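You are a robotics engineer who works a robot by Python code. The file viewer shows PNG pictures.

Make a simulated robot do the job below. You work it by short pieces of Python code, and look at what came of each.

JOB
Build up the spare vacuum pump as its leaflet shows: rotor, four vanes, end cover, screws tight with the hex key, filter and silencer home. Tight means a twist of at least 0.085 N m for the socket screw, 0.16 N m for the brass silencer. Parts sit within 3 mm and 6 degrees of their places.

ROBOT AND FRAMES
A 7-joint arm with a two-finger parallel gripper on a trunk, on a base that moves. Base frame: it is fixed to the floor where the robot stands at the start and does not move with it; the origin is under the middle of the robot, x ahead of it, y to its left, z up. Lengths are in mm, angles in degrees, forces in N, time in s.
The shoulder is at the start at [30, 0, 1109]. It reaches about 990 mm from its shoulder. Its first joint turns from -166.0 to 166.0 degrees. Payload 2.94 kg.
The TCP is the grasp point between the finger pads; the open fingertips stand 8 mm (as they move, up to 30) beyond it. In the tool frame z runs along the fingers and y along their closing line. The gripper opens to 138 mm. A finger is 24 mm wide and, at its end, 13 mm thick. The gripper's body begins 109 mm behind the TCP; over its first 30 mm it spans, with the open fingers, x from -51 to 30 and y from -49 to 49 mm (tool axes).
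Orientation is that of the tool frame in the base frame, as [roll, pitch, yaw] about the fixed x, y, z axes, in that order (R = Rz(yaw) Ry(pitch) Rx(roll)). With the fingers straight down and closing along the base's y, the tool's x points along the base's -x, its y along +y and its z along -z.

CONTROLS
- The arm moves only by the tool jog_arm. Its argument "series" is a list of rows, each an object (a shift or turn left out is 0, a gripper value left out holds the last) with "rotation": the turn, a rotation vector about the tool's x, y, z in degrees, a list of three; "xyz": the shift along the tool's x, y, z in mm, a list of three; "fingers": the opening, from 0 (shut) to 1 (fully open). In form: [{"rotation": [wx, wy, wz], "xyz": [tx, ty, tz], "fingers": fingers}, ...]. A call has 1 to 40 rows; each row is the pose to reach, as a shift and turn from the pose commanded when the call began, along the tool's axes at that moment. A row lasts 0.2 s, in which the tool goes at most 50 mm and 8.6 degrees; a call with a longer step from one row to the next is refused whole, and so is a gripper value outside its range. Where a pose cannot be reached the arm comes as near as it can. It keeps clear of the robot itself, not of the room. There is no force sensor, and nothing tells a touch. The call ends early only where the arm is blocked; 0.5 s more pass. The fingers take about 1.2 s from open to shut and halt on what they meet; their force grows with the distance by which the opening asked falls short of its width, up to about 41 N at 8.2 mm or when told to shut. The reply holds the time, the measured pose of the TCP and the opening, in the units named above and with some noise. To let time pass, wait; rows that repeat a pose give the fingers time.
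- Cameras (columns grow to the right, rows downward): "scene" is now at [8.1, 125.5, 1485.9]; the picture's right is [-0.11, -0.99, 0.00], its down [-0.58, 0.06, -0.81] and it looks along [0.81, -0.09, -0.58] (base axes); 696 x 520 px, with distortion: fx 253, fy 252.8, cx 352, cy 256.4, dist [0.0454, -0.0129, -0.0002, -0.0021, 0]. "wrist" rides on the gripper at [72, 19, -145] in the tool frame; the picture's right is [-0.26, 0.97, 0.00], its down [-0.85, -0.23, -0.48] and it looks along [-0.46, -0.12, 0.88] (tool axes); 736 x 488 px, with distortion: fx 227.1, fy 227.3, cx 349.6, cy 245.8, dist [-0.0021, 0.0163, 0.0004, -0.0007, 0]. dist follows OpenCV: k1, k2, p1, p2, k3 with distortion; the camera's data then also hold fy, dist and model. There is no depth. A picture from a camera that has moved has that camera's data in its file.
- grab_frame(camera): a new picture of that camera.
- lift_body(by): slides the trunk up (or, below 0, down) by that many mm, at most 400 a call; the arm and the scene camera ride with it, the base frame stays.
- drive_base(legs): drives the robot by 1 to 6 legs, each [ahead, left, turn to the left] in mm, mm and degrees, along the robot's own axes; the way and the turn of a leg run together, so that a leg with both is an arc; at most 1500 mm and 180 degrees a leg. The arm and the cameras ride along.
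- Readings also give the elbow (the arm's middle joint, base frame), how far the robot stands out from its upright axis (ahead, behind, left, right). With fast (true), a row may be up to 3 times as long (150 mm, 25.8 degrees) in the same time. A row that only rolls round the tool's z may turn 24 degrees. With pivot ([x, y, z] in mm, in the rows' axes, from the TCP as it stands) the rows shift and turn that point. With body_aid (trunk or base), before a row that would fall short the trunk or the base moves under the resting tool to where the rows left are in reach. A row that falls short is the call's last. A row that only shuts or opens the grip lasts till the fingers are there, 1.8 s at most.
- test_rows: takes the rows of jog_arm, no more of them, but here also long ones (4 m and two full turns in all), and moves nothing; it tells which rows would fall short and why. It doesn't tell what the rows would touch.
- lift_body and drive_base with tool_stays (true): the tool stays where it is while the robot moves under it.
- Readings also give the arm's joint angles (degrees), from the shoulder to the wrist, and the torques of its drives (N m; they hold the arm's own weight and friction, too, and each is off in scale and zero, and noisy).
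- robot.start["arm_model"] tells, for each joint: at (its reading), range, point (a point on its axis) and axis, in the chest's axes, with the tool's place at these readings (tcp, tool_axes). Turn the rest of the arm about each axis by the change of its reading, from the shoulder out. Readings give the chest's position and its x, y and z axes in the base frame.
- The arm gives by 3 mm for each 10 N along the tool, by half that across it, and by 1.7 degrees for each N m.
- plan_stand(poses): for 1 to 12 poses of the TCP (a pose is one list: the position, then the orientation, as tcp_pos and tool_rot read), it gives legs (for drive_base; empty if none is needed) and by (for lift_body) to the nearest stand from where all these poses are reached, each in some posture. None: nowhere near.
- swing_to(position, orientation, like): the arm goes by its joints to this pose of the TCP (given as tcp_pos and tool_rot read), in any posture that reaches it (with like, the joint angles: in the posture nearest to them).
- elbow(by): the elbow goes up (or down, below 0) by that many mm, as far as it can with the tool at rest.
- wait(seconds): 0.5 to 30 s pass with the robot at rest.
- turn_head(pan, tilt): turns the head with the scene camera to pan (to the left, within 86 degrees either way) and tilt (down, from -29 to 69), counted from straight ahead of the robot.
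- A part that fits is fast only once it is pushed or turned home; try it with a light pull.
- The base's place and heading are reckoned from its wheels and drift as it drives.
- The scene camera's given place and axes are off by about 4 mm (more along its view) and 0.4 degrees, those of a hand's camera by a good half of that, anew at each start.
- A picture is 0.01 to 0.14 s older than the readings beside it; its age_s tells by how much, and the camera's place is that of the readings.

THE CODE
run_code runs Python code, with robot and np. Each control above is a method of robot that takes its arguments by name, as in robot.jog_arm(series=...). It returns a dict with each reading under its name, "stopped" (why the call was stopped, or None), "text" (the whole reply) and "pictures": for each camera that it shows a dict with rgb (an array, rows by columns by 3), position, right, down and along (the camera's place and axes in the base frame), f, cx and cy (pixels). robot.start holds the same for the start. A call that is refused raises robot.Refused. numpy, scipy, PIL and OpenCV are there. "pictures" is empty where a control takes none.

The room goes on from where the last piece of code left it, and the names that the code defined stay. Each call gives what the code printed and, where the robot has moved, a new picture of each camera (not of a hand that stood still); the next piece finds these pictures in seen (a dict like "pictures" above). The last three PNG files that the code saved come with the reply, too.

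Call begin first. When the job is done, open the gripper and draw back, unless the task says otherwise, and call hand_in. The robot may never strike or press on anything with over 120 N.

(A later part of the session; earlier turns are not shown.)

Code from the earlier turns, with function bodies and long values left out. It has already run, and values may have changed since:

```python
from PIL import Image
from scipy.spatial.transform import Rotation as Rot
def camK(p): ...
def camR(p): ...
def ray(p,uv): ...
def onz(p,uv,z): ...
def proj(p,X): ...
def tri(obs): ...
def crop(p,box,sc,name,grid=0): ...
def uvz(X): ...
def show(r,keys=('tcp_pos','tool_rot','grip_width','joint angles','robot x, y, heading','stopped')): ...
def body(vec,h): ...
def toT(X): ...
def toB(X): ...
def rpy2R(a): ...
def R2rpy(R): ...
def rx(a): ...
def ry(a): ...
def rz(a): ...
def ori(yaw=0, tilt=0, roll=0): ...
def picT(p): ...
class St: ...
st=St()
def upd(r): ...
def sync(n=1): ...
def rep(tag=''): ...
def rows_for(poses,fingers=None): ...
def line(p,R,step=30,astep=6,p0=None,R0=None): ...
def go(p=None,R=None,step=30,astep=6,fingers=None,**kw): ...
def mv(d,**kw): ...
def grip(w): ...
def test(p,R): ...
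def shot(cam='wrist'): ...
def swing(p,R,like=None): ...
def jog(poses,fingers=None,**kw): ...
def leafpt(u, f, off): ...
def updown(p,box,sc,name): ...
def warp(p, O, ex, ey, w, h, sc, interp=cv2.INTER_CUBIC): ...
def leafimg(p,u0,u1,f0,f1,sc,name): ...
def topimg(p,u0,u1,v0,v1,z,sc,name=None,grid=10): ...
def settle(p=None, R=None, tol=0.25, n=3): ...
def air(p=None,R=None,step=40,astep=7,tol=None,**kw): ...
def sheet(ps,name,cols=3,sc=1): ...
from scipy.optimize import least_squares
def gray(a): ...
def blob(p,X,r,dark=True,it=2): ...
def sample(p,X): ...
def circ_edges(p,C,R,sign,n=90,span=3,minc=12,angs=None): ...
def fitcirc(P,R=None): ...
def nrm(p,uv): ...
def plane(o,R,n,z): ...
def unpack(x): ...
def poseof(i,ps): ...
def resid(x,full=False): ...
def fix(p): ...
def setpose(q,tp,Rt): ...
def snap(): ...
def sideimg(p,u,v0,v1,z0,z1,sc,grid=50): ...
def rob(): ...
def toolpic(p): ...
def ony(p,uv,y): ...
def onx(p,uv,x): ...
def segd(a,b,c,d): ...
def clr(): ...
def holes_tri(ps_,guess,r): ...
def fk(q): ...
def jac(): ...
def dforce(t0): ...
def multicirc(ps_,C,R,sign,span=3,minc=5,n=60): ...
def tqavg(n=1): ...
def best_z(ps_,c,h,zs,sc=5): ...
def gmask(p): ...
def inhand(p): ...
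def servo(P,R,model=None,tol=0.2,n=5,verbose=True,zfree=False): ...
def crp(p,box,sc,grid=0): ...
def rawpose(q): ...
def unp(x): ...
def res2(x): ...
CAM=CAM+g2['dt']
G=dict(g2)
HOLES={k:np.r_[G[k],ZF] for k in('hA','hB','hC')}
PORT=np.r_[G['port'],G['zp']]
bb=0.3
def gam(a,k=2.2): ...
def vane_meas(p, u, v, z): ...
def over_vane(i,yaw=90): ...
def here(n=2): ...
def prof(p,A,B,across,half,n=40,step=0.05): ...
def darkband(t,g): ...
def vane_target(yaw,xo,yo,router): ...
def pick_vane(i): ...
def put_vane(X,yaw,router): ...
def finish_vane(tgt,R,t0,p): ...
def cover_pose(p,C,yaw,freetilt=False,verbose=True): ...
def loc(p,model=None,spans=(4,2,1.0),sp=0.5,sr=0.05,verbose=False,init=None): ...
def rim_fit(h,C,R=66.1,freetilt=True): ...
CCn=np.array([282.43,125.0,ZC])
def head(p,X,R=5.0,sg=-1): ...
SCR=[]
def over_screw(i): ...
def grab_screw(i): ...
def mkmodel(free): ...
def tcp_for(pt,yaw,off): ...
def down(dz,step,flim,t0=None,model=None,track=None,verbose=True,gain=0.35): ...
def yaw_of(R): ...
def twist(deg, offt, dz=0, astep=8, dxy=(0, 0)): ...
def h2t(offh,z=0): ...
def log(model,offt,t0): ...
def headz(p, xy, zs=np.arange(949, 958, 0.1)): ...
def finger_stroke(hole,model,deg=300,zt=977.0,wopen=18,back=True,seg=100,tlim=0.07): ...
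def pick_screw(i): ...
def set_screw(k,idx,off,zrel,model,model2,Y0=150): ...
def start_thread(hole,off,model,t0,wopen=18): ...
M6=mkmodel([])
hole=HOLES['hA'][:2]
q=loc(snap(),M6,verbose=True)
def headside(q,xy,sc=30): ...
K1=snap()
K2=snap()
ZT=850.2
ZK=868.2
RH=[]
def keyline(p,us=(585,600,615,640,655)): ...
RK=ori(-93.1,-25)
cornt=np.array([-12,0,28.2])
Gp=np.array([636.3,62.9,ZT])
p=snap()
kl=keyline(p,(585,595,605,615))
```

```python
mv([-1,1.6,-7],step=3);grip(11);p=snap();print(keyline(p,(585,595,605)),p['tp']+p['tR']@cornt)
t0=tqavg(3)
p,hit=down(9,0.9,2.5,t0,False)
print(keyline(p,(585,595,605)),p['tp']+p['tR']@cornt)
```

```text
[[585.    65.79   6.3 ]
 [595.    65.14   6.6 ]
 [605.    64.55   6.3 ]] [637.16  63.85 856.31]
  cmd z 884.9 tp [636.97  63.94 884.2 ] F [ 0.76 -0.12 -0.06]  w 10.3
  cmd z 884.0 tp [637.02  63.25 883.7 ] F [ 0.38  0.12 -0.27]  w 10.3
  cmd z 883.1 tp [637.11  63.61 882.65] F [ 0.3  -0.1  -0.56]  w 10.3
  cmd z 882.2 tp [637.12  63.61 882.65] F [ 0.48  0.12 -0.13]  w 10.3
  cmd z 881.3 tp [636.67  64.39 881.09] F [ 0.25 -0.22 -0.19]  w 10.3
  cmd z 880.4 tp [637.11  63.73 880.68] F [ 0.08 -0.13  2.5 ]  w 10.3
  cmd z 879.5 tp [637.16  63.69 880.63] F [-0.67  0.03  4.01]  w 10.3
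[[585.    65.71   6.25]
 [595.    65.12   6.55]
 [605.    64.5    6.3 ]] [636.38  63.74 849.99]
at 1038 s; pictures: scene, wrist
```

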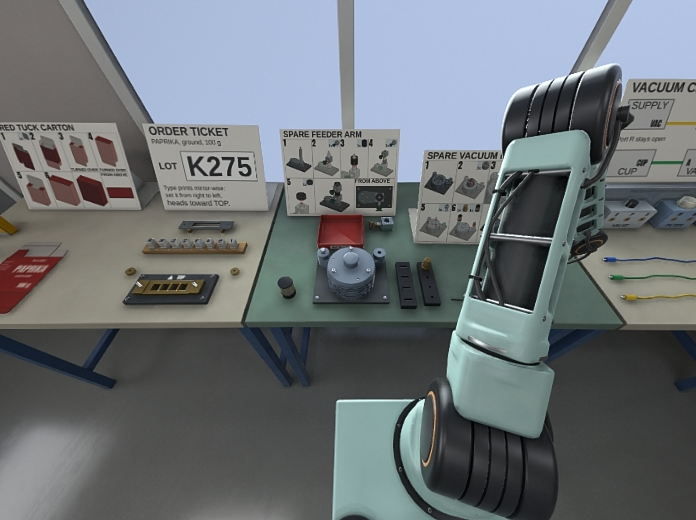

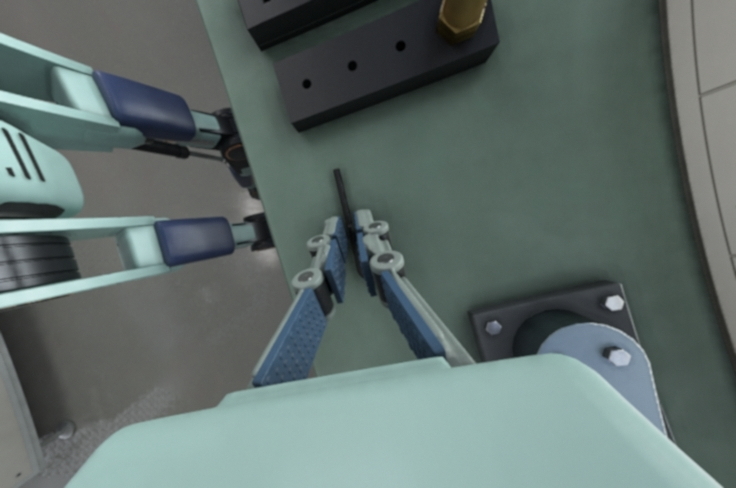

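```python
KG0=p
mv([0,0,0.5]);grip(0);KG1=snap();print(st.w,dforce(t0),keyline(KG1,(585,595,605)),KG1['tp'])
mv([0,0,12],step=2);KG2=snap();print(st.w)
sheet([gam(crp(x,(310,150,390,280),7,10),1.5) for x in(KG0,KG1,KG2)],'a.png',3)
```

```text
6.2 [ 0.41 -0.27  1.94] [[585.    66.11   6.25]
 [595.    65.52   6.75]
 [605.    64.92   6.15]] [637.2   63.7  880.33]
6.2
at 1046 s; pictures: scene, wrist, a.png
```

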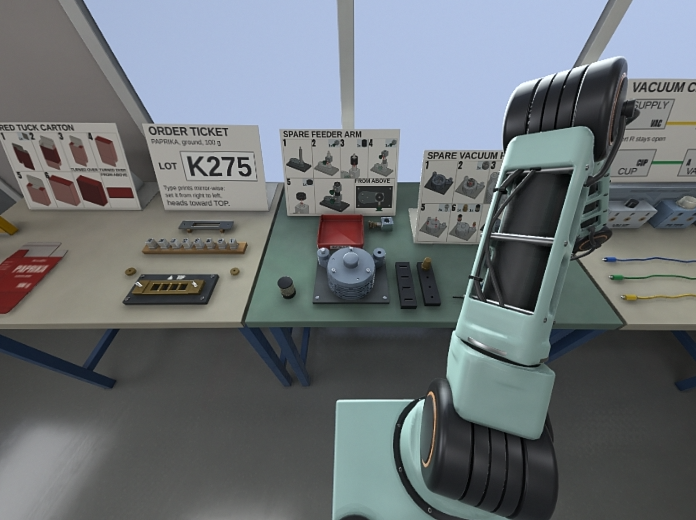

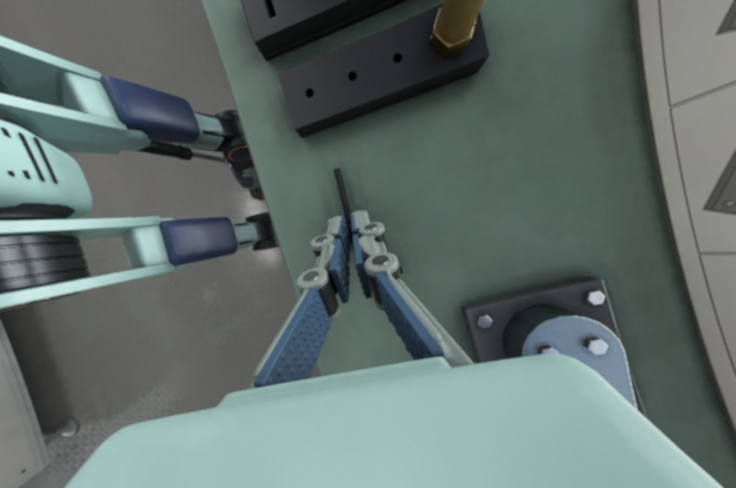

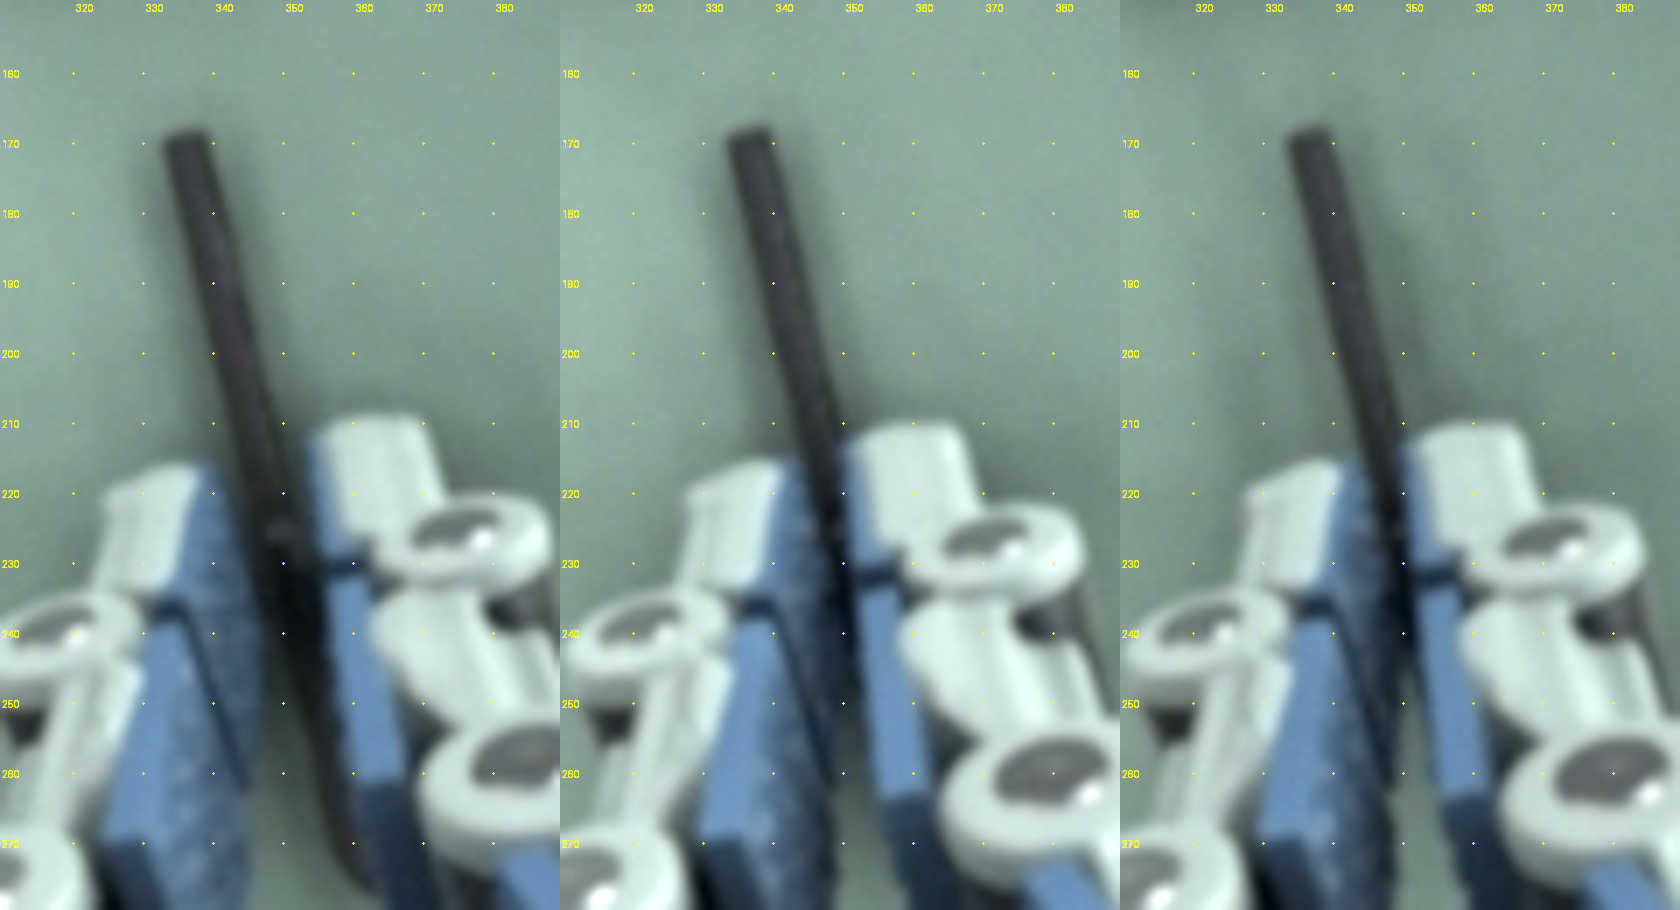

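```python
tipW=onz(KG1,(336.3,168.2),ZT+5);tipW[2]=ZT+2.5;print(tipW)
dW=np.array([-1,0.0595,0]);dW/=np.linalg.norm(dW)
Ktip=KG1['tR'].T@(tipW-KG1['tp']);Kd=KG1['tR'].T@dW;print(Ktip,Kd)
def align(R,dt,target=np.array([0,0,-1.])):
    a=R@dt;ax=np.cross(a,target);return Rot.from_rotvec(ax/max(np.linalg.norm(ax),1e-9)*np.arccos(np.clip(a@target,-1,1))).as_matrix()@R
RP=align(ori(60,65),Kd);Ph=RH[1].copy();Ph[:2]=[516.8,100.0]
Pp=Ph-RP@Ktip;print(Pp,Pp+RP@CAM,Pp-272*RP[:,2])
mv([0,0,120],step=15)
air([600,70,1020],ori(-45,0),astep=6);air([580,70,1020],ori(30,10),astep=6);rep()
test(Pp+[0,0,70],RP)
air(Pp+[0,0,70],RP,astep=5);rep();print(toT(st.r['elbow']))
p=snap();print(proj(p,p['tp']+p['tR']@Ktip))
Image.fromarray(gam(crp(p,(290,60,400,260),6,10),1.5)).save('a.png')
```

```text
[578.    66.96 852.7 ]
[42.49  0.18 49.74] [0.91 0.01 0.41]
[540.59  85.94 927.49] [669.23  -9.   921.29] [ 754.5   -38.56 1040.3 ]
 cmd [ 580.   70. 1020.] meas-cmd [ 0.83 -0.39  0.8 ] rot [-0.11 -0.41 -0.04] w 6.2 q [  4.6  10.4 -27.  124.6  19.6  42.7 -74.5] stop None
every row is in reach
 cmd [540.59  85.94 997.49] meas-cmd [-1.58  1.11  0.31] rot [-0.14 -0.03  0.29] w 6.2 q [  40.5   39.   -14.2  118.7   65.4   82.6 -161.9] stop None
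[ 591.32 -104.22 1415.8 ]
[336.8 169. ]
at 1057 s; pictures: scene, wrist, a.png
```

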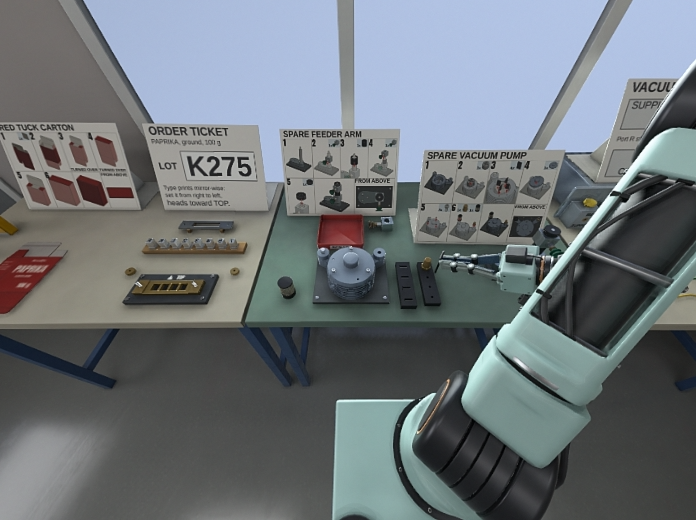

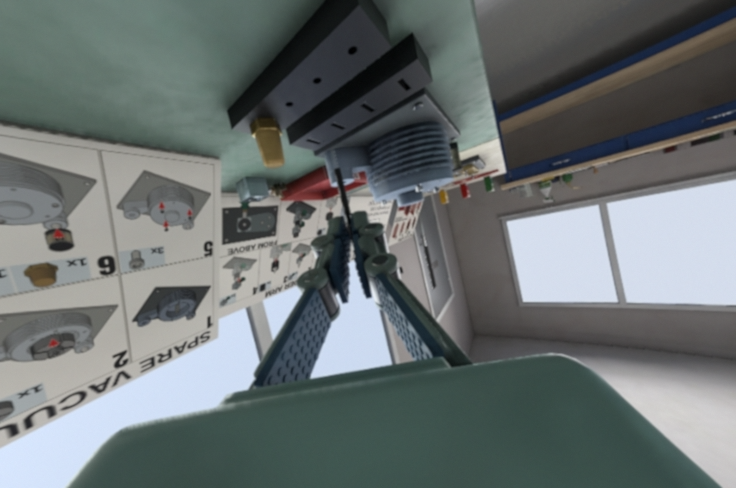

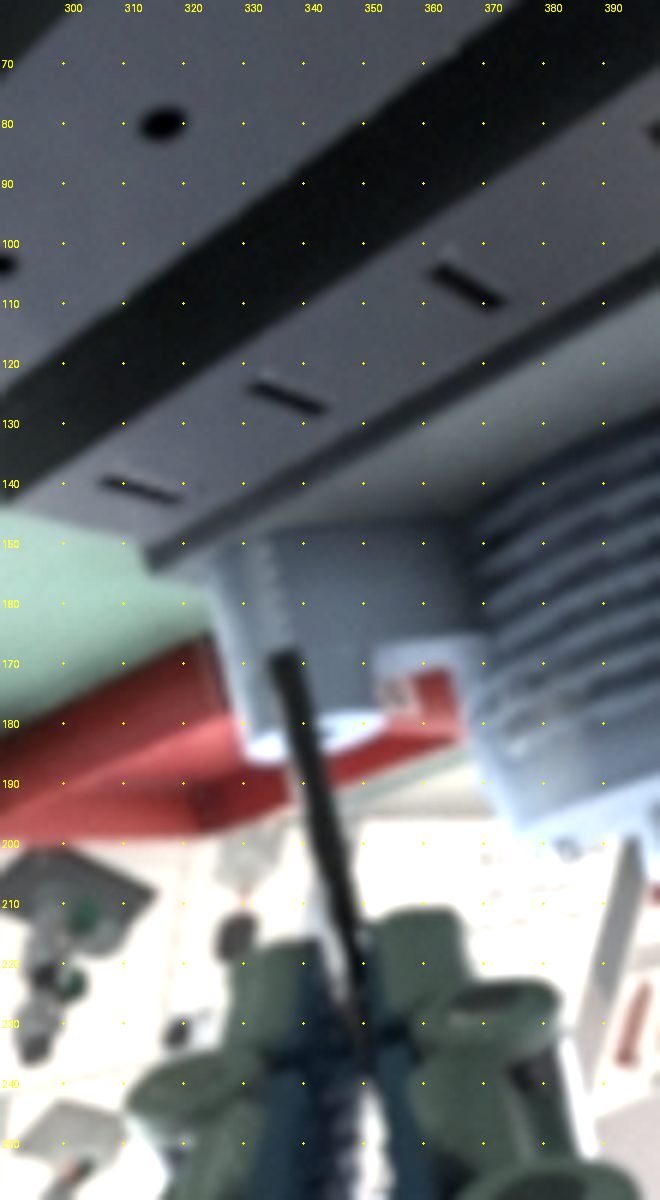

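```python
test(Pp+[0,0,-17],RP)
RHs=[np.array([516.75,65.0,ZK]),np.array([516.85,100.0,ZK]),np.array([516.95,135.0,ZK])]
def imblob(p,X,rpx=6):
    uv=proj(p,X);g_=gray(p['rgb'])
    for it in range(3):
        ys,xs=np.mgrid[int(uv[1])-rpx:int(uv[1])+rpx+2,int(uv[0])-rpx:int(uv[0])+rpx+2];w=g_[ys,xs]
        m=np.hypot(xs-uv[0],ys-uv[1])<rpx;bg=np.percentile(w[m],65);lo=w[m].min();wt=np.clip((bg-w)/(bg-lo)-0.3,0,None)*m
        uv=np.array([(wt*xs).sum(),(wt*ys).sum()])/wt.sum()
    return uv,bg-lo
def locpts(p,Xs,rpx=6,verbose=True):
    uvs=np.array([imblob(p,X,rpx)[0] for X in Xs]);q=dict(p)
    def f(x):
        setpose(q,p['tp']+x[:3],Rot.from_rotvec(np.radians(x[3:])).as_matrix()@p['tR'])
        return np.r_[(proj(q,np.array(Xs))-uvs).ravel()/0.1,x[:3]/0.5,x[3:]/0.05]
    so=least_squares(f,np.zeros(6),diff_step=None,x_scale=1);f(so.x)
    if verbose: print('locpts dx',so.x,'res px',so.fun[:-6]*0.1)
    return q
Ph=RHs[1]
go(Pp+[0,0,30],RP,step=10);p=snap();q=locpts(p,RHs);tip=q['tp']+q['tR']@Ktip;print(tip,q['tR']@Kd,st.q)
mv(Ph+[0,0,7]-tip,step=5);p=snap();q=locpts(p,RHs);tip=q['tp']+q['tR']@Ktip;print(tip,q['tR']@Kd,st.q)
Image.fromarray(gam(crp(p,(280,130,400,210),10,10),2.2)).save('a.png')
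```

```text
every row is in reach
locpts dx [ 0.24  0.86  0.65  0.01 -0.   -0.01] res px [ 0.02  0.01 -0.05  0.03  0.01 -0.02]
[516.55 101.   899.29] [ 0. -0. -1.] [  41.5   44.7  -12.9  117.6   66.9   80.6 -166.1]
locpts dx [-0.64  0.78 -0.64  0.01  0.    0.03] res px [-0.03 -0.02 -0.22  0.08  0.27 -0.09]
[517.12  99.58 875.67] [ 0. -0. -1.] [  42.2   48.3  -12.2  116.6   67.6   79.5 -168.4]
at 1061 s; pictures: scene, wrist, a.png
```

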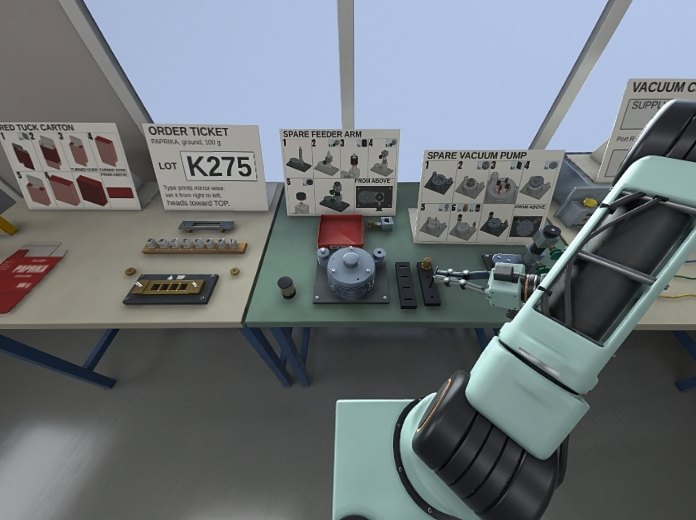

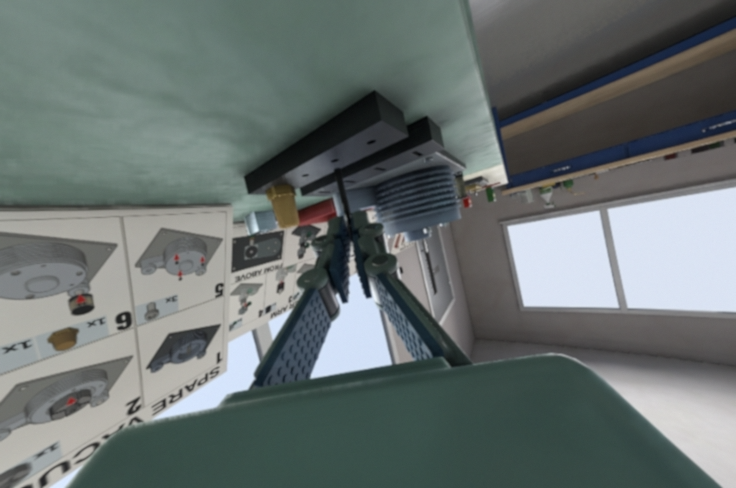

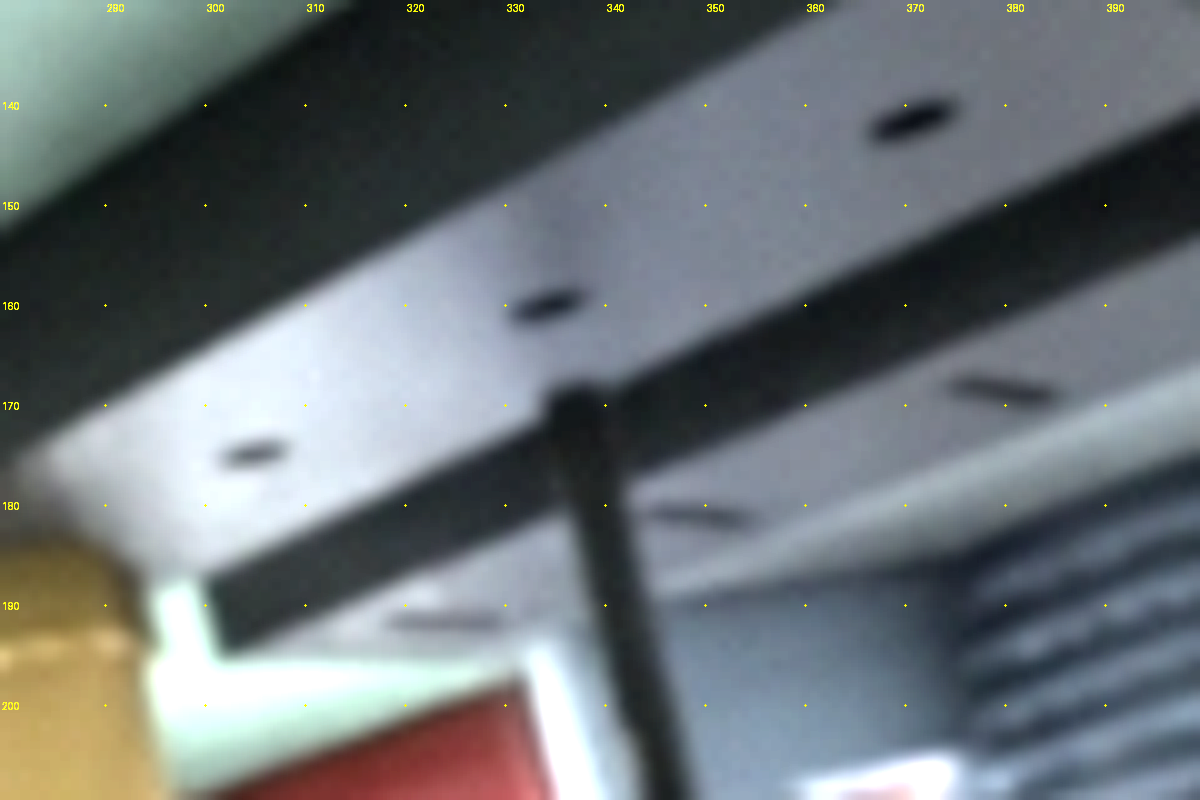

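```python
t0=tqavg(3);cor=(Ph-tip)[:2]*0.5
for i in range(9):
    mv([cor[0],cor[1],-(2.2 if i<2 else 1.0)]);p=snap();q=locpts(p,[RHs[0],RHs[2]],verbose=False);tip=q['tp']+q['tR']@Ktip;f=dforce(t0)
    print('cmdz %.1f'%st.p[2],tip,f,st.w);cor=(Ph-tip)[:2]*0.35
    if f[2]>2.0: break
Image.fromarray(gam(crp(p,(290,140,390,240),9,10),2.2)).save('a.png')
```

```text
cmdz 931.2 [516.75  99.65 873.5 ] [-0.05  0.38 -0.83] 6.2
cmdz 929.0 [517.14  99.18 870.98] [ 0.1   0.47 -0.5 ] 6.2
cmdz 928.0 [516.68  99.54 869.76] [ 0.19  0.14 -0.42] 6.2
cmdz 927.0 [516.61 100.67 867.67] [ 0.51  0.09 -1.1 ] 6.2
cmdz 926.0 [516.13  99.84 867.48] [ 0.6  -0.61  0.27] 6.2
cmdz 925.0 [518.01  99.3  865.66] [ 0.2   0.39 -0.81] 6.2
cmdz 924.0 [517.46 100.73 864.48] [-0.26 -0.07 -0.76] 6.2
cmdz 923.0 [517.03 100.19 863.94] [ 0.04  0.74 -0.36] 6.2
cmdz 922.0 [517.29 100.01 864.01] [ 0.42 -0.01 -0.15] 6.2
at 1071 s; pictures: scene, wrist, a.png
```

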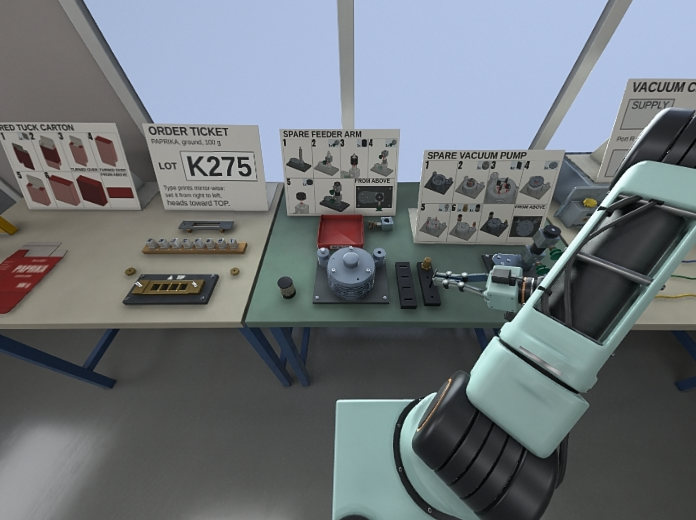

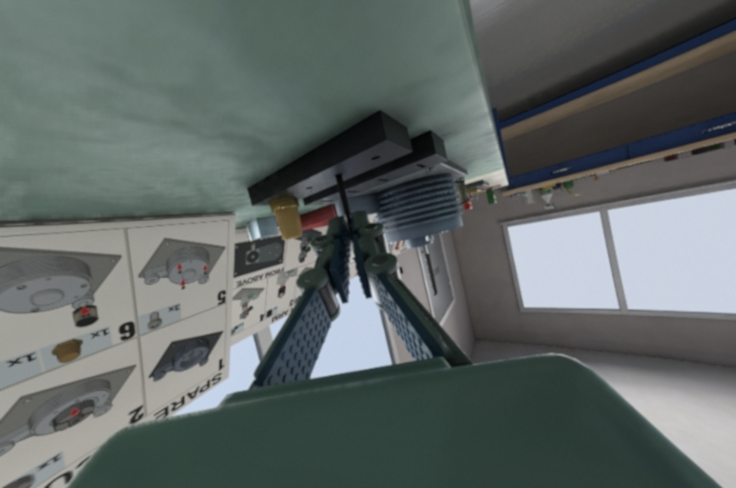

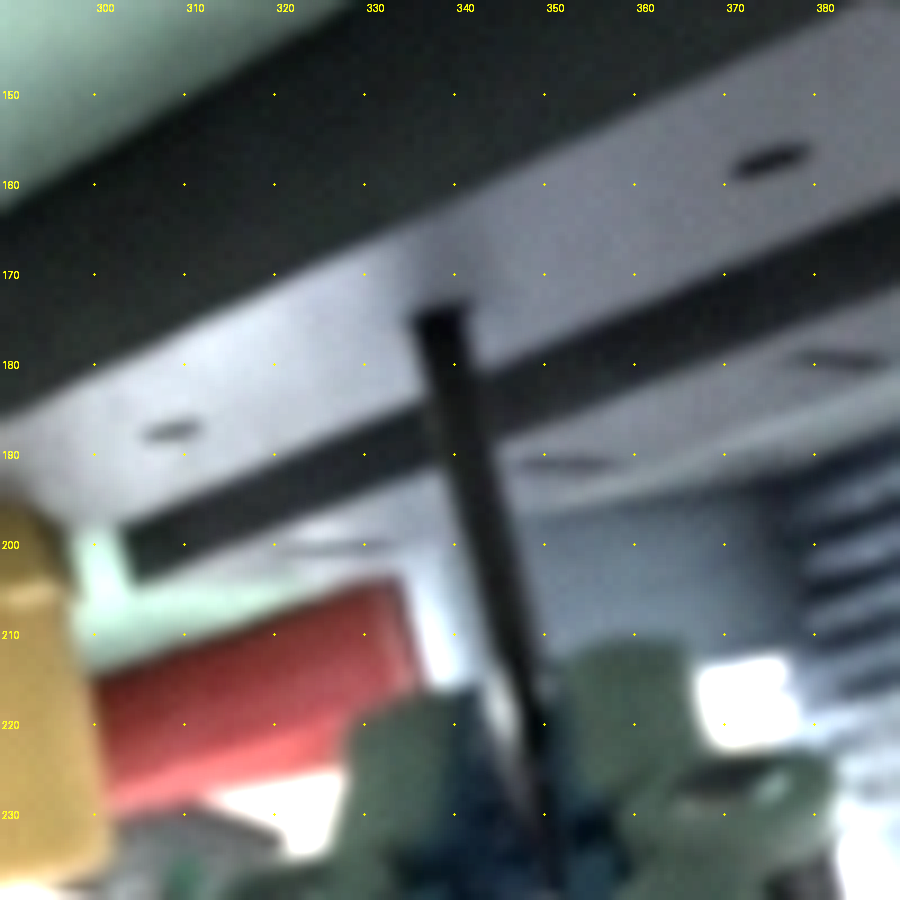

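```python
for i in range(11):
    mv([cor[0],cor[1],-(2.5 if i<3 else 1.2)]);p=snap();q=locpts(p,[RHs[0],RHs[2]],rpx=5,verbose=False);tip=q['tp']+q['tR']@Ktip;f=dforce(t0)
    print('cmdz %.1f'%st.p[2],tip,f,st.w,st.q[6]);cor=(Ph-tip)[:2]*0.25
    if f[2]>2.0: break
Image.fromarray(gam(crp(p,(290,140,390,240),9,10),2.2)).save('a.png')
```

```text
cmdz 919.5 [515.99 100.05 861.51] [ 0.35  0.34 -0.67] 6.2 -169.9
cmdz 917.0 [515.05  99.32 858.86] [-0.11  0.61 -0.86] 6.2 -170.2
cmdz 914.5 [515.89 100.33 856.6 ] [ 0.79 -0.05 -1.35] 6.2 -170.2
cmdz 913.3 [517.11  99.54 855.77] [-0.    0.91 -0.62] 6.2 -170.3
cmdz 912.1 [516.81 100.84 854.56] [ 0.01  0.85 -1.32] 6.2 -170.3
cmdz 910.9 [515.98 101.25 852.31] [-0.33  0.85 -1.44] 6.2 -170.5
cmdz 909.7 [515.84 100.31 851.11] [-0.08  0.78 -1.34] 6.2 -170.7
cmdz 908.5 [516.79  99.61 847.94] [-0.25  0.3   0.3 ] 6.2 -170.8
cmdz 907.3 [515.95 100.03 847.94] [ 0.16 -0.01  4.62] 6.2 -170.9
at 1080 s; pictures: scene, wrist, a.png
```

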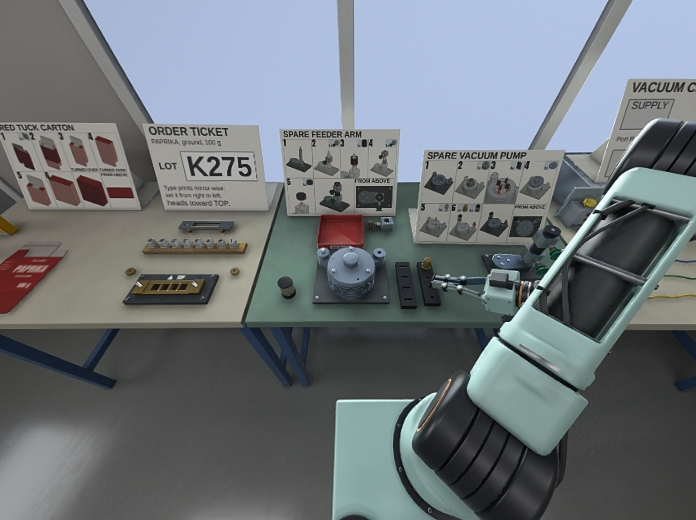

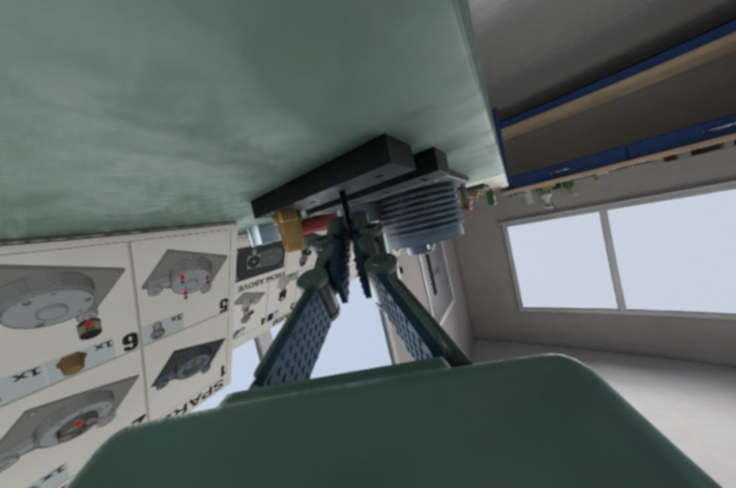

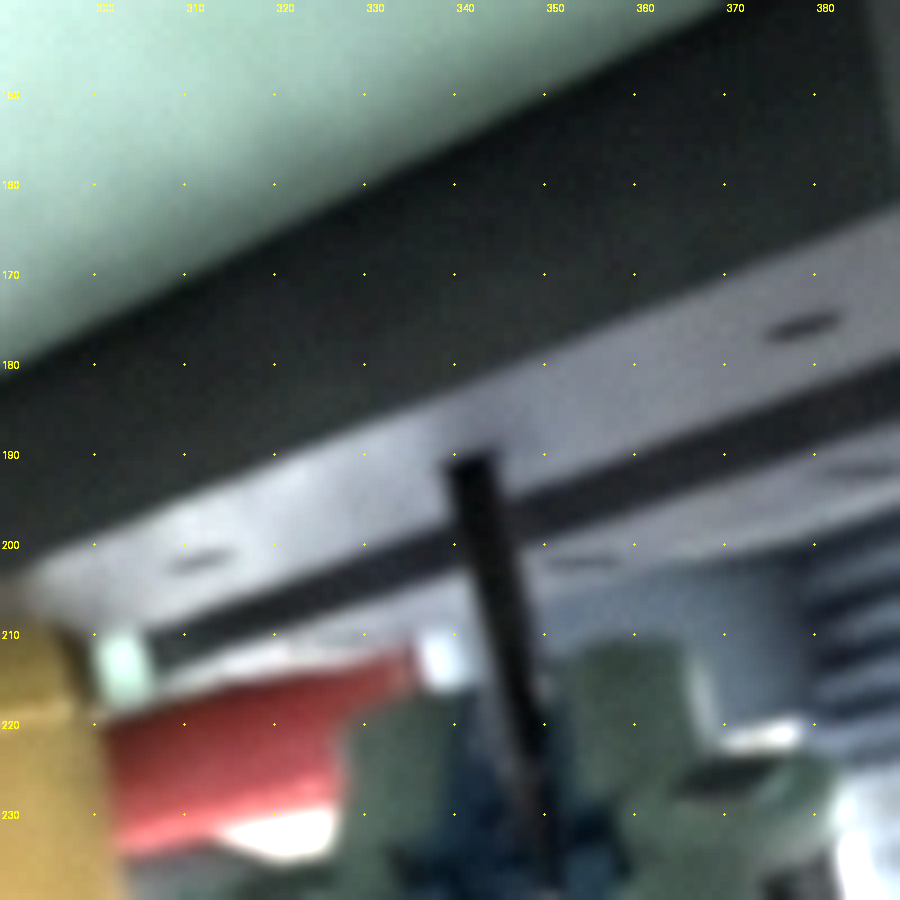

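```python
mv([0,0,1.3]);grip(20);upd(robot.wait(seconds=0.5));KS=[snap()]
go(st.p-RP[:,2]*45,step=10);KS.append(snap())
mv([0,0,70],step=20);grip(60);KS.append(snap())
air([560,80,1030],ori(50,20),astep=6);KS.append(snap())
air([516,130,1010],ori(-30,10));KS.append(snap())
air([517,100,1005],ori(-30,0));KS.append(snap())
sheet(KS,'a.png',2,1.3)
```

```text
at 1095 s; pictures: scene, wrist, a.png
```

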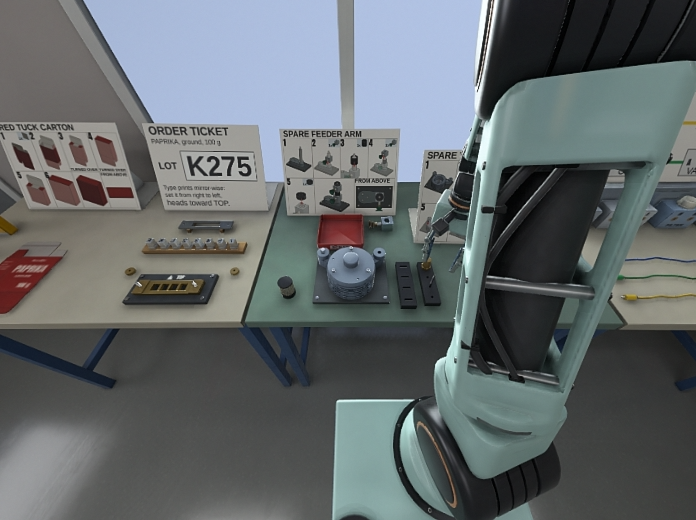

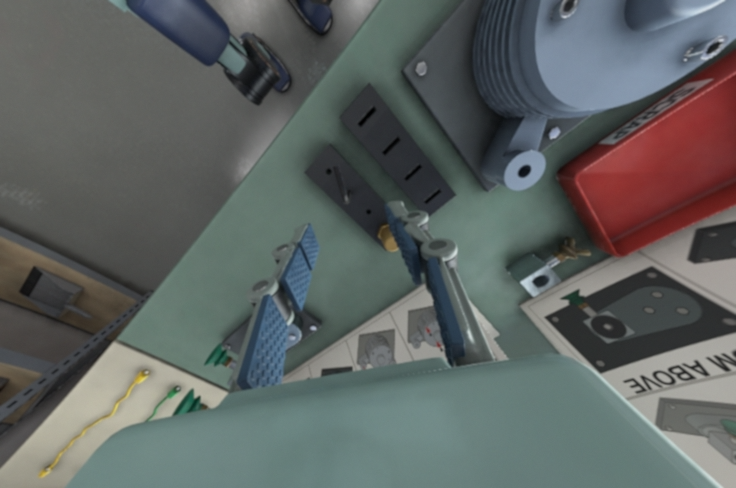

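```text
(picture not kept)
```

```python
for P,y,t in [([560,80,1000],-120,25),([530,130,1000],-10,35)]:
    air([P[0],P[1],1030],ori(y,t));air(P,ori(y,t));KS.append(snap());mv([0,0,30])
air([517,100,1020],ori(-30,0))
KSl=[]
for p in KS[2:]:
    try: q=locpts(p,[RHs[0],RHs[2]] if p is KS[2] or p is KS[3] else [RHs[2]],rpx=5)
    except Exception as e: q=p
    KSl.append(q)
def vplane(p,base,ex,w0,w1,z0,z1,sc,g=2.0):
    from PIL import ImageDraw
    ex=np.array(ex,float);im=Image.fromarray(gam(warp(p,np.r_[base[:2],z1]+ex*w0,ex,[0,0,-1],w1-w0,z1-z0,sc),g));d=ImageDraw.Draw(im)
    for w in range(int(np.ceil(w0/10))*10,int(w1)+1,10):
        d.text(((w-w0)*sc+2,2),str(w),fill=(255,255,0))
        for z in range(int(np.ceil(z0/10))*10,int(z1)+1,10): d.ellipse([(w-w0)*sc-1,(z1-z)*sc-1,(w-w0)*sc+1,(z1-z)*sc+1],fill=(255,0,0))
    for z in range(int(np.ceil(z0/10))*10,int(z1)+1,10): d.text((2,(z1-z)*sc-5),str(z),fill=(255,255,0))
    return np.array(im)
es=np.array([-0.5,-0.866,0]);en=np.array([0.866,-0.5,0])
sheet([vplane(KSl[0],Ph,es,-15,50,860,960,9),vplane(KSl[4],Ph,es,-15,50,860,960,9),vplane(KSl[5],Ph,en,-30,35,860,960,9)],'a.png',3)
```

```text
locpts dx [-0.52 -0.33  0.76  0.01  0.02  0.01] res px [ 0.01 -0.03  0.02  0.06]
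locpts dx [ 0.52 -0.16 -0.26 -0.   -0.02  0.  ] res px [-0.01 -0.02 -0.01 -0.  ]
locpts dx [ 0.2   0.14  0.09  0.   -0.01 -0.  ] res px [-0.    0.01]
locpts dx [ 0.13  0.25  0.1   0.01 -0.   -0.  ] res px [0.   0.01]
locpts dx [ 1.15  0.22  0.26  0.01 -0.02 -0.01] res px [0.03 0.02]
locpts dx [ 2.75 -2.03 -1.06 -0.05 -0.07  0.  ] res px [-0.13 -0.03]
at 1111 s; pictures: scene, wrist, a.png
```

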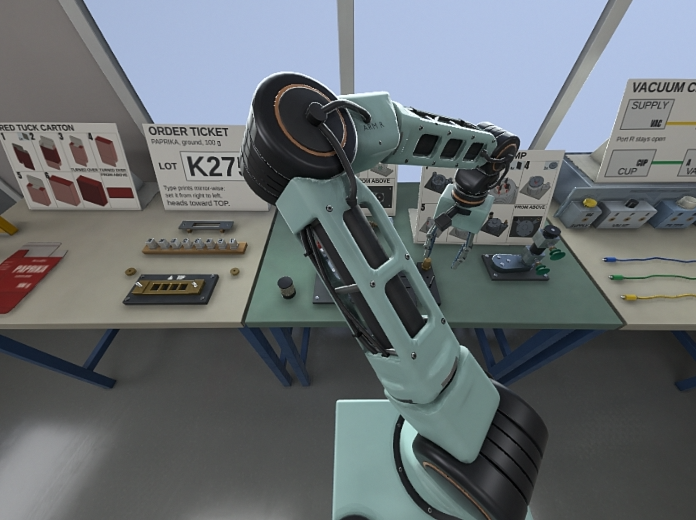

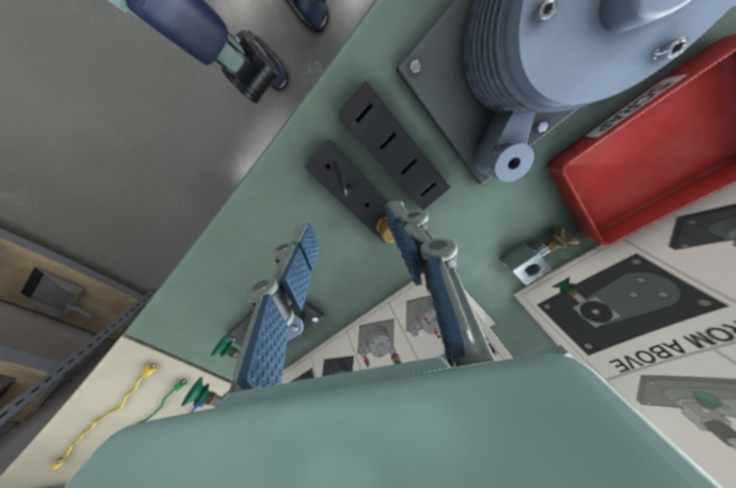

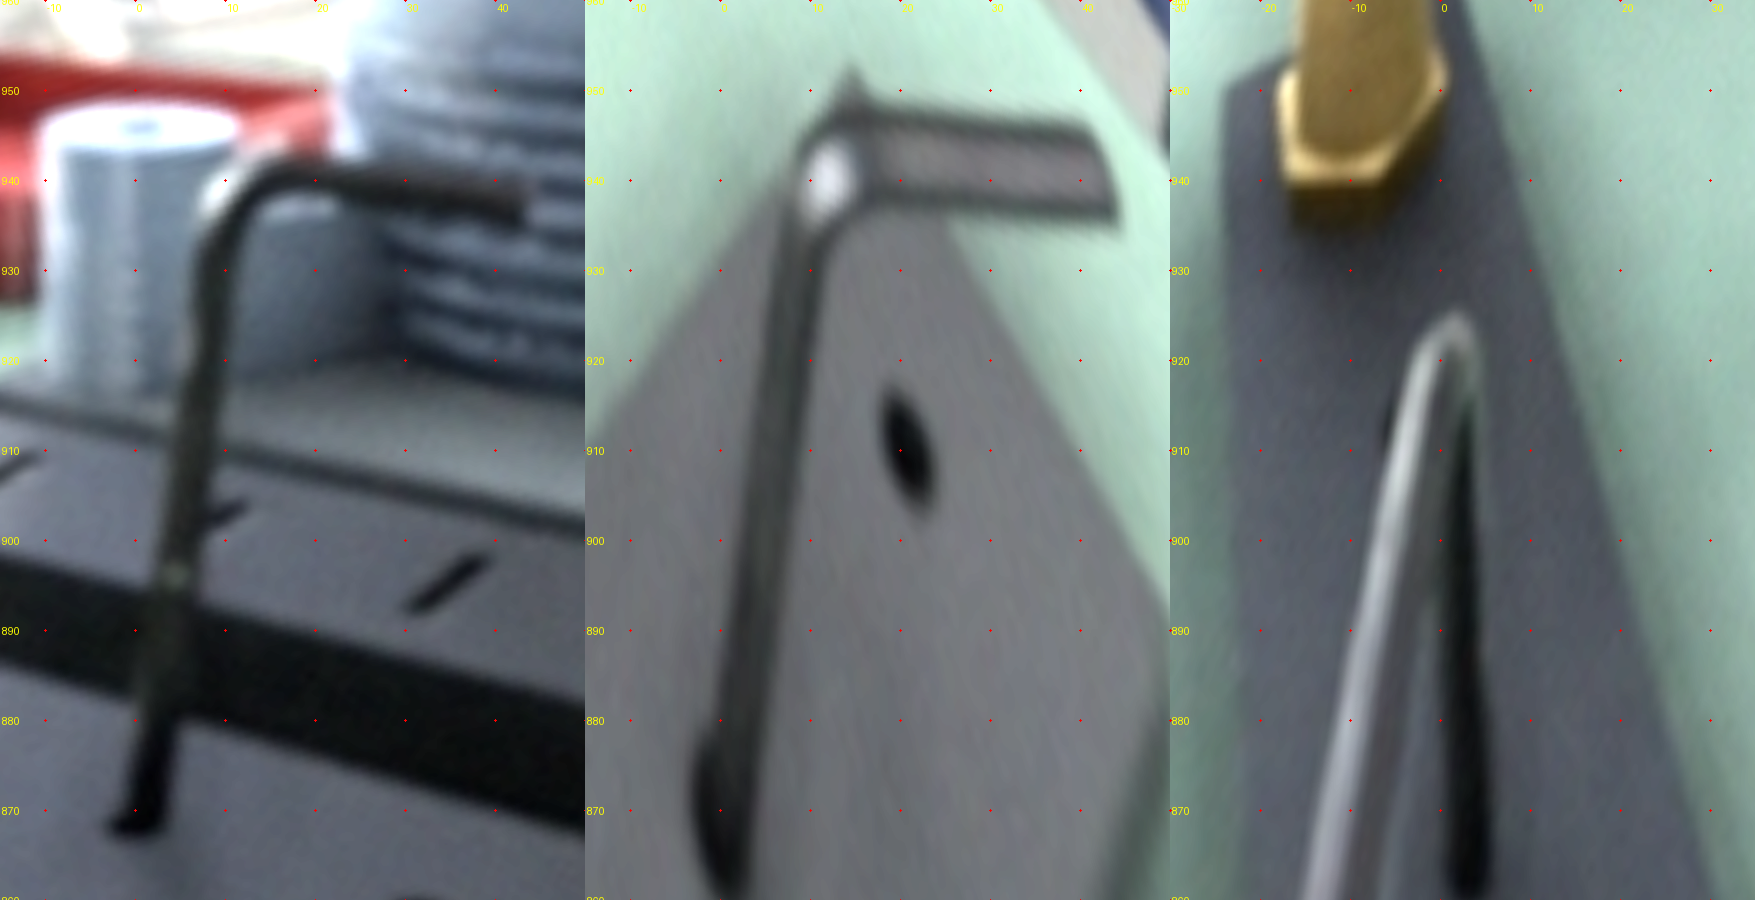

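```python
for p in KSl[2:4]:
    t,g_=prof(p,Ph+es*20+[0,0,73],Ph+es*38+[0,0,70.5],en,8);print('short arm side offset',t[g_.argmax()])
RA=ori(150,-7.5);corner=np.array([Ph[0],Ph[1],941.7])+es*10.6
PA=corner+3*RA[:,2];print(PA,RA[:,2],RA[:,0])
air([517,100,1020],ori(60,0));grip(24);test(PA-RA[:,2]*55,RA)
air(PA-RA[:,2]*55,RA);rep();p=snap()
def overlay(p,pts,box,sc,g=1.8):
    from PIL import ImageDraw
    im=Image.fromarray(gam(crp(p,box,sc,10),g));d=ImageDraw.Draw(im)
    for uv in proj(p,np.array(pts)).reshape(-1,2):
        x,y=(uv+.5-box[:2])*sc;d.ellipse([x-2,y-2,x+2,y+2],fill=(255,0,0))
    return np.array(im)
kpts=[corner+RA[:,2]*s_ for s_ in range(10,75,8)]+[corner-RA[:,0]*s_ for s_ in (10,18,26,33)]
Image.fromarray(overlay(p,kpts,(310,170,390,270),10)).save('a.png')
```

```text
short arm side offset -2.0000000000000213
short arm side offset -2.2000000000000206
[511.75  91.16 938.73] [ 0.07  0.11 -0.99] [0.5  0.86 0.13]
every row is in reach
 cmd [508.16  84.94 993.26] meas-cmd [-0.02 -1.94 -1.26] rot [ 0.14  0.04 -0.27] w 23.8 q [ -28.6   14.   -43.8  128.9   13.5   34.3 -173.6] stop None
at 1119 s; pictures: scene, wrist, a.png
```

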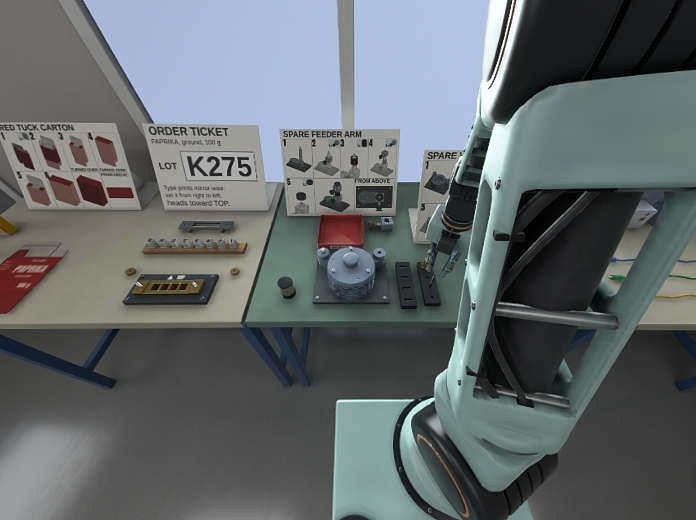

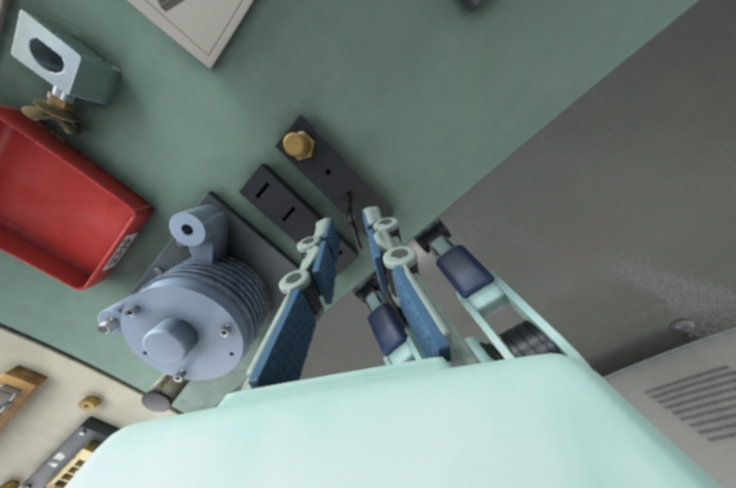

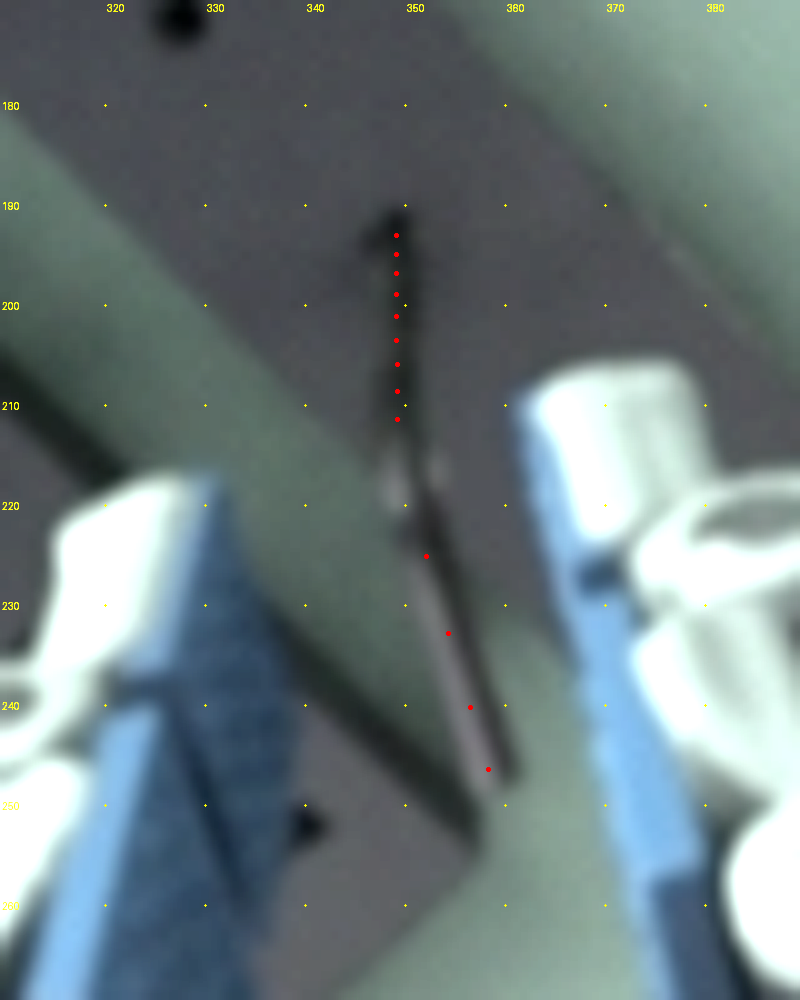

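```python
upd(robot.elbow(by=60));rep()
M7=dict(circ=[(CCn,66.15,-1),(PORT,G['Rp']+bb,-1)],holes=[(PORT,6.3),(RHs[2],3.3)])
q=loc(snap(),M7,verbose=True)
go(st.p+(PA-RA[:,2]*20-q['tp']),st.R,step=8);q=loc(snap(),M7,verbose=True);print(RA.T@(PA-q['tp']))
go(st.p+(PA-q['tp']),st.R,step=5);q=loc(snap(),M7,verbose=True);e=RA.T@(PA-q['tp']);print(e);rep()
if abs(e[1])>0.6 or abs(e[0])>1: mv(RA@np.array([e[0],e[1],0])*0.8);q=loc(snap(),M7,verbose=True);print(RA.T@(PA-q['tp']))
Image.fromarray(overlay(q,kpts,(310,170,390,290),8)).save('a.png')
```

```text
cmd [508.16  84.94 993.26] meas-cmd [-0.24 -1.87 -1.26] rot [ 0.14  0.04 -0.27] w 23.8 q [ -28.7   14.1  -43.8  128.9   13.5   34.3 -173.6] stop None
loc [509.02  84.03 991.66] dx [0.92 0.29 0.21 0.03 0.02 0.  ] (70, 91, 2, 0.122)
loc [510.65  89.09 959.17] dx [-0.02  0.25  0.2   0.    0.02  0.01] (69, 89, 2, 0.113)
[-0.35 -0.09 20.57]
loc [511.23  92.16 939.27] dx [-0.04 -0.21 -0.61 -0.01  0.02 -0.01] (63, 77, 2, 0.112)
[-0.67  0.94  0.46]
 cmd [510.68  91.88 939.71] meas-cmd [ 0.24  0.19 -0.51] rot [ 0.14  0.04 -0.27] w 23.8 q [ -10.8   20.1  -24.8  129.5   14.    25.6 -173.6] stop None
loc [512.01  90.53 939.13] dx [ 0.53  0.08 -0.46  0.01  0.05 -0.01] (69, 77, 2, 0.124)
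[ 0.36 -0.54  0.46]
at 1125 s; pictures: scene, wrist, a.png
```

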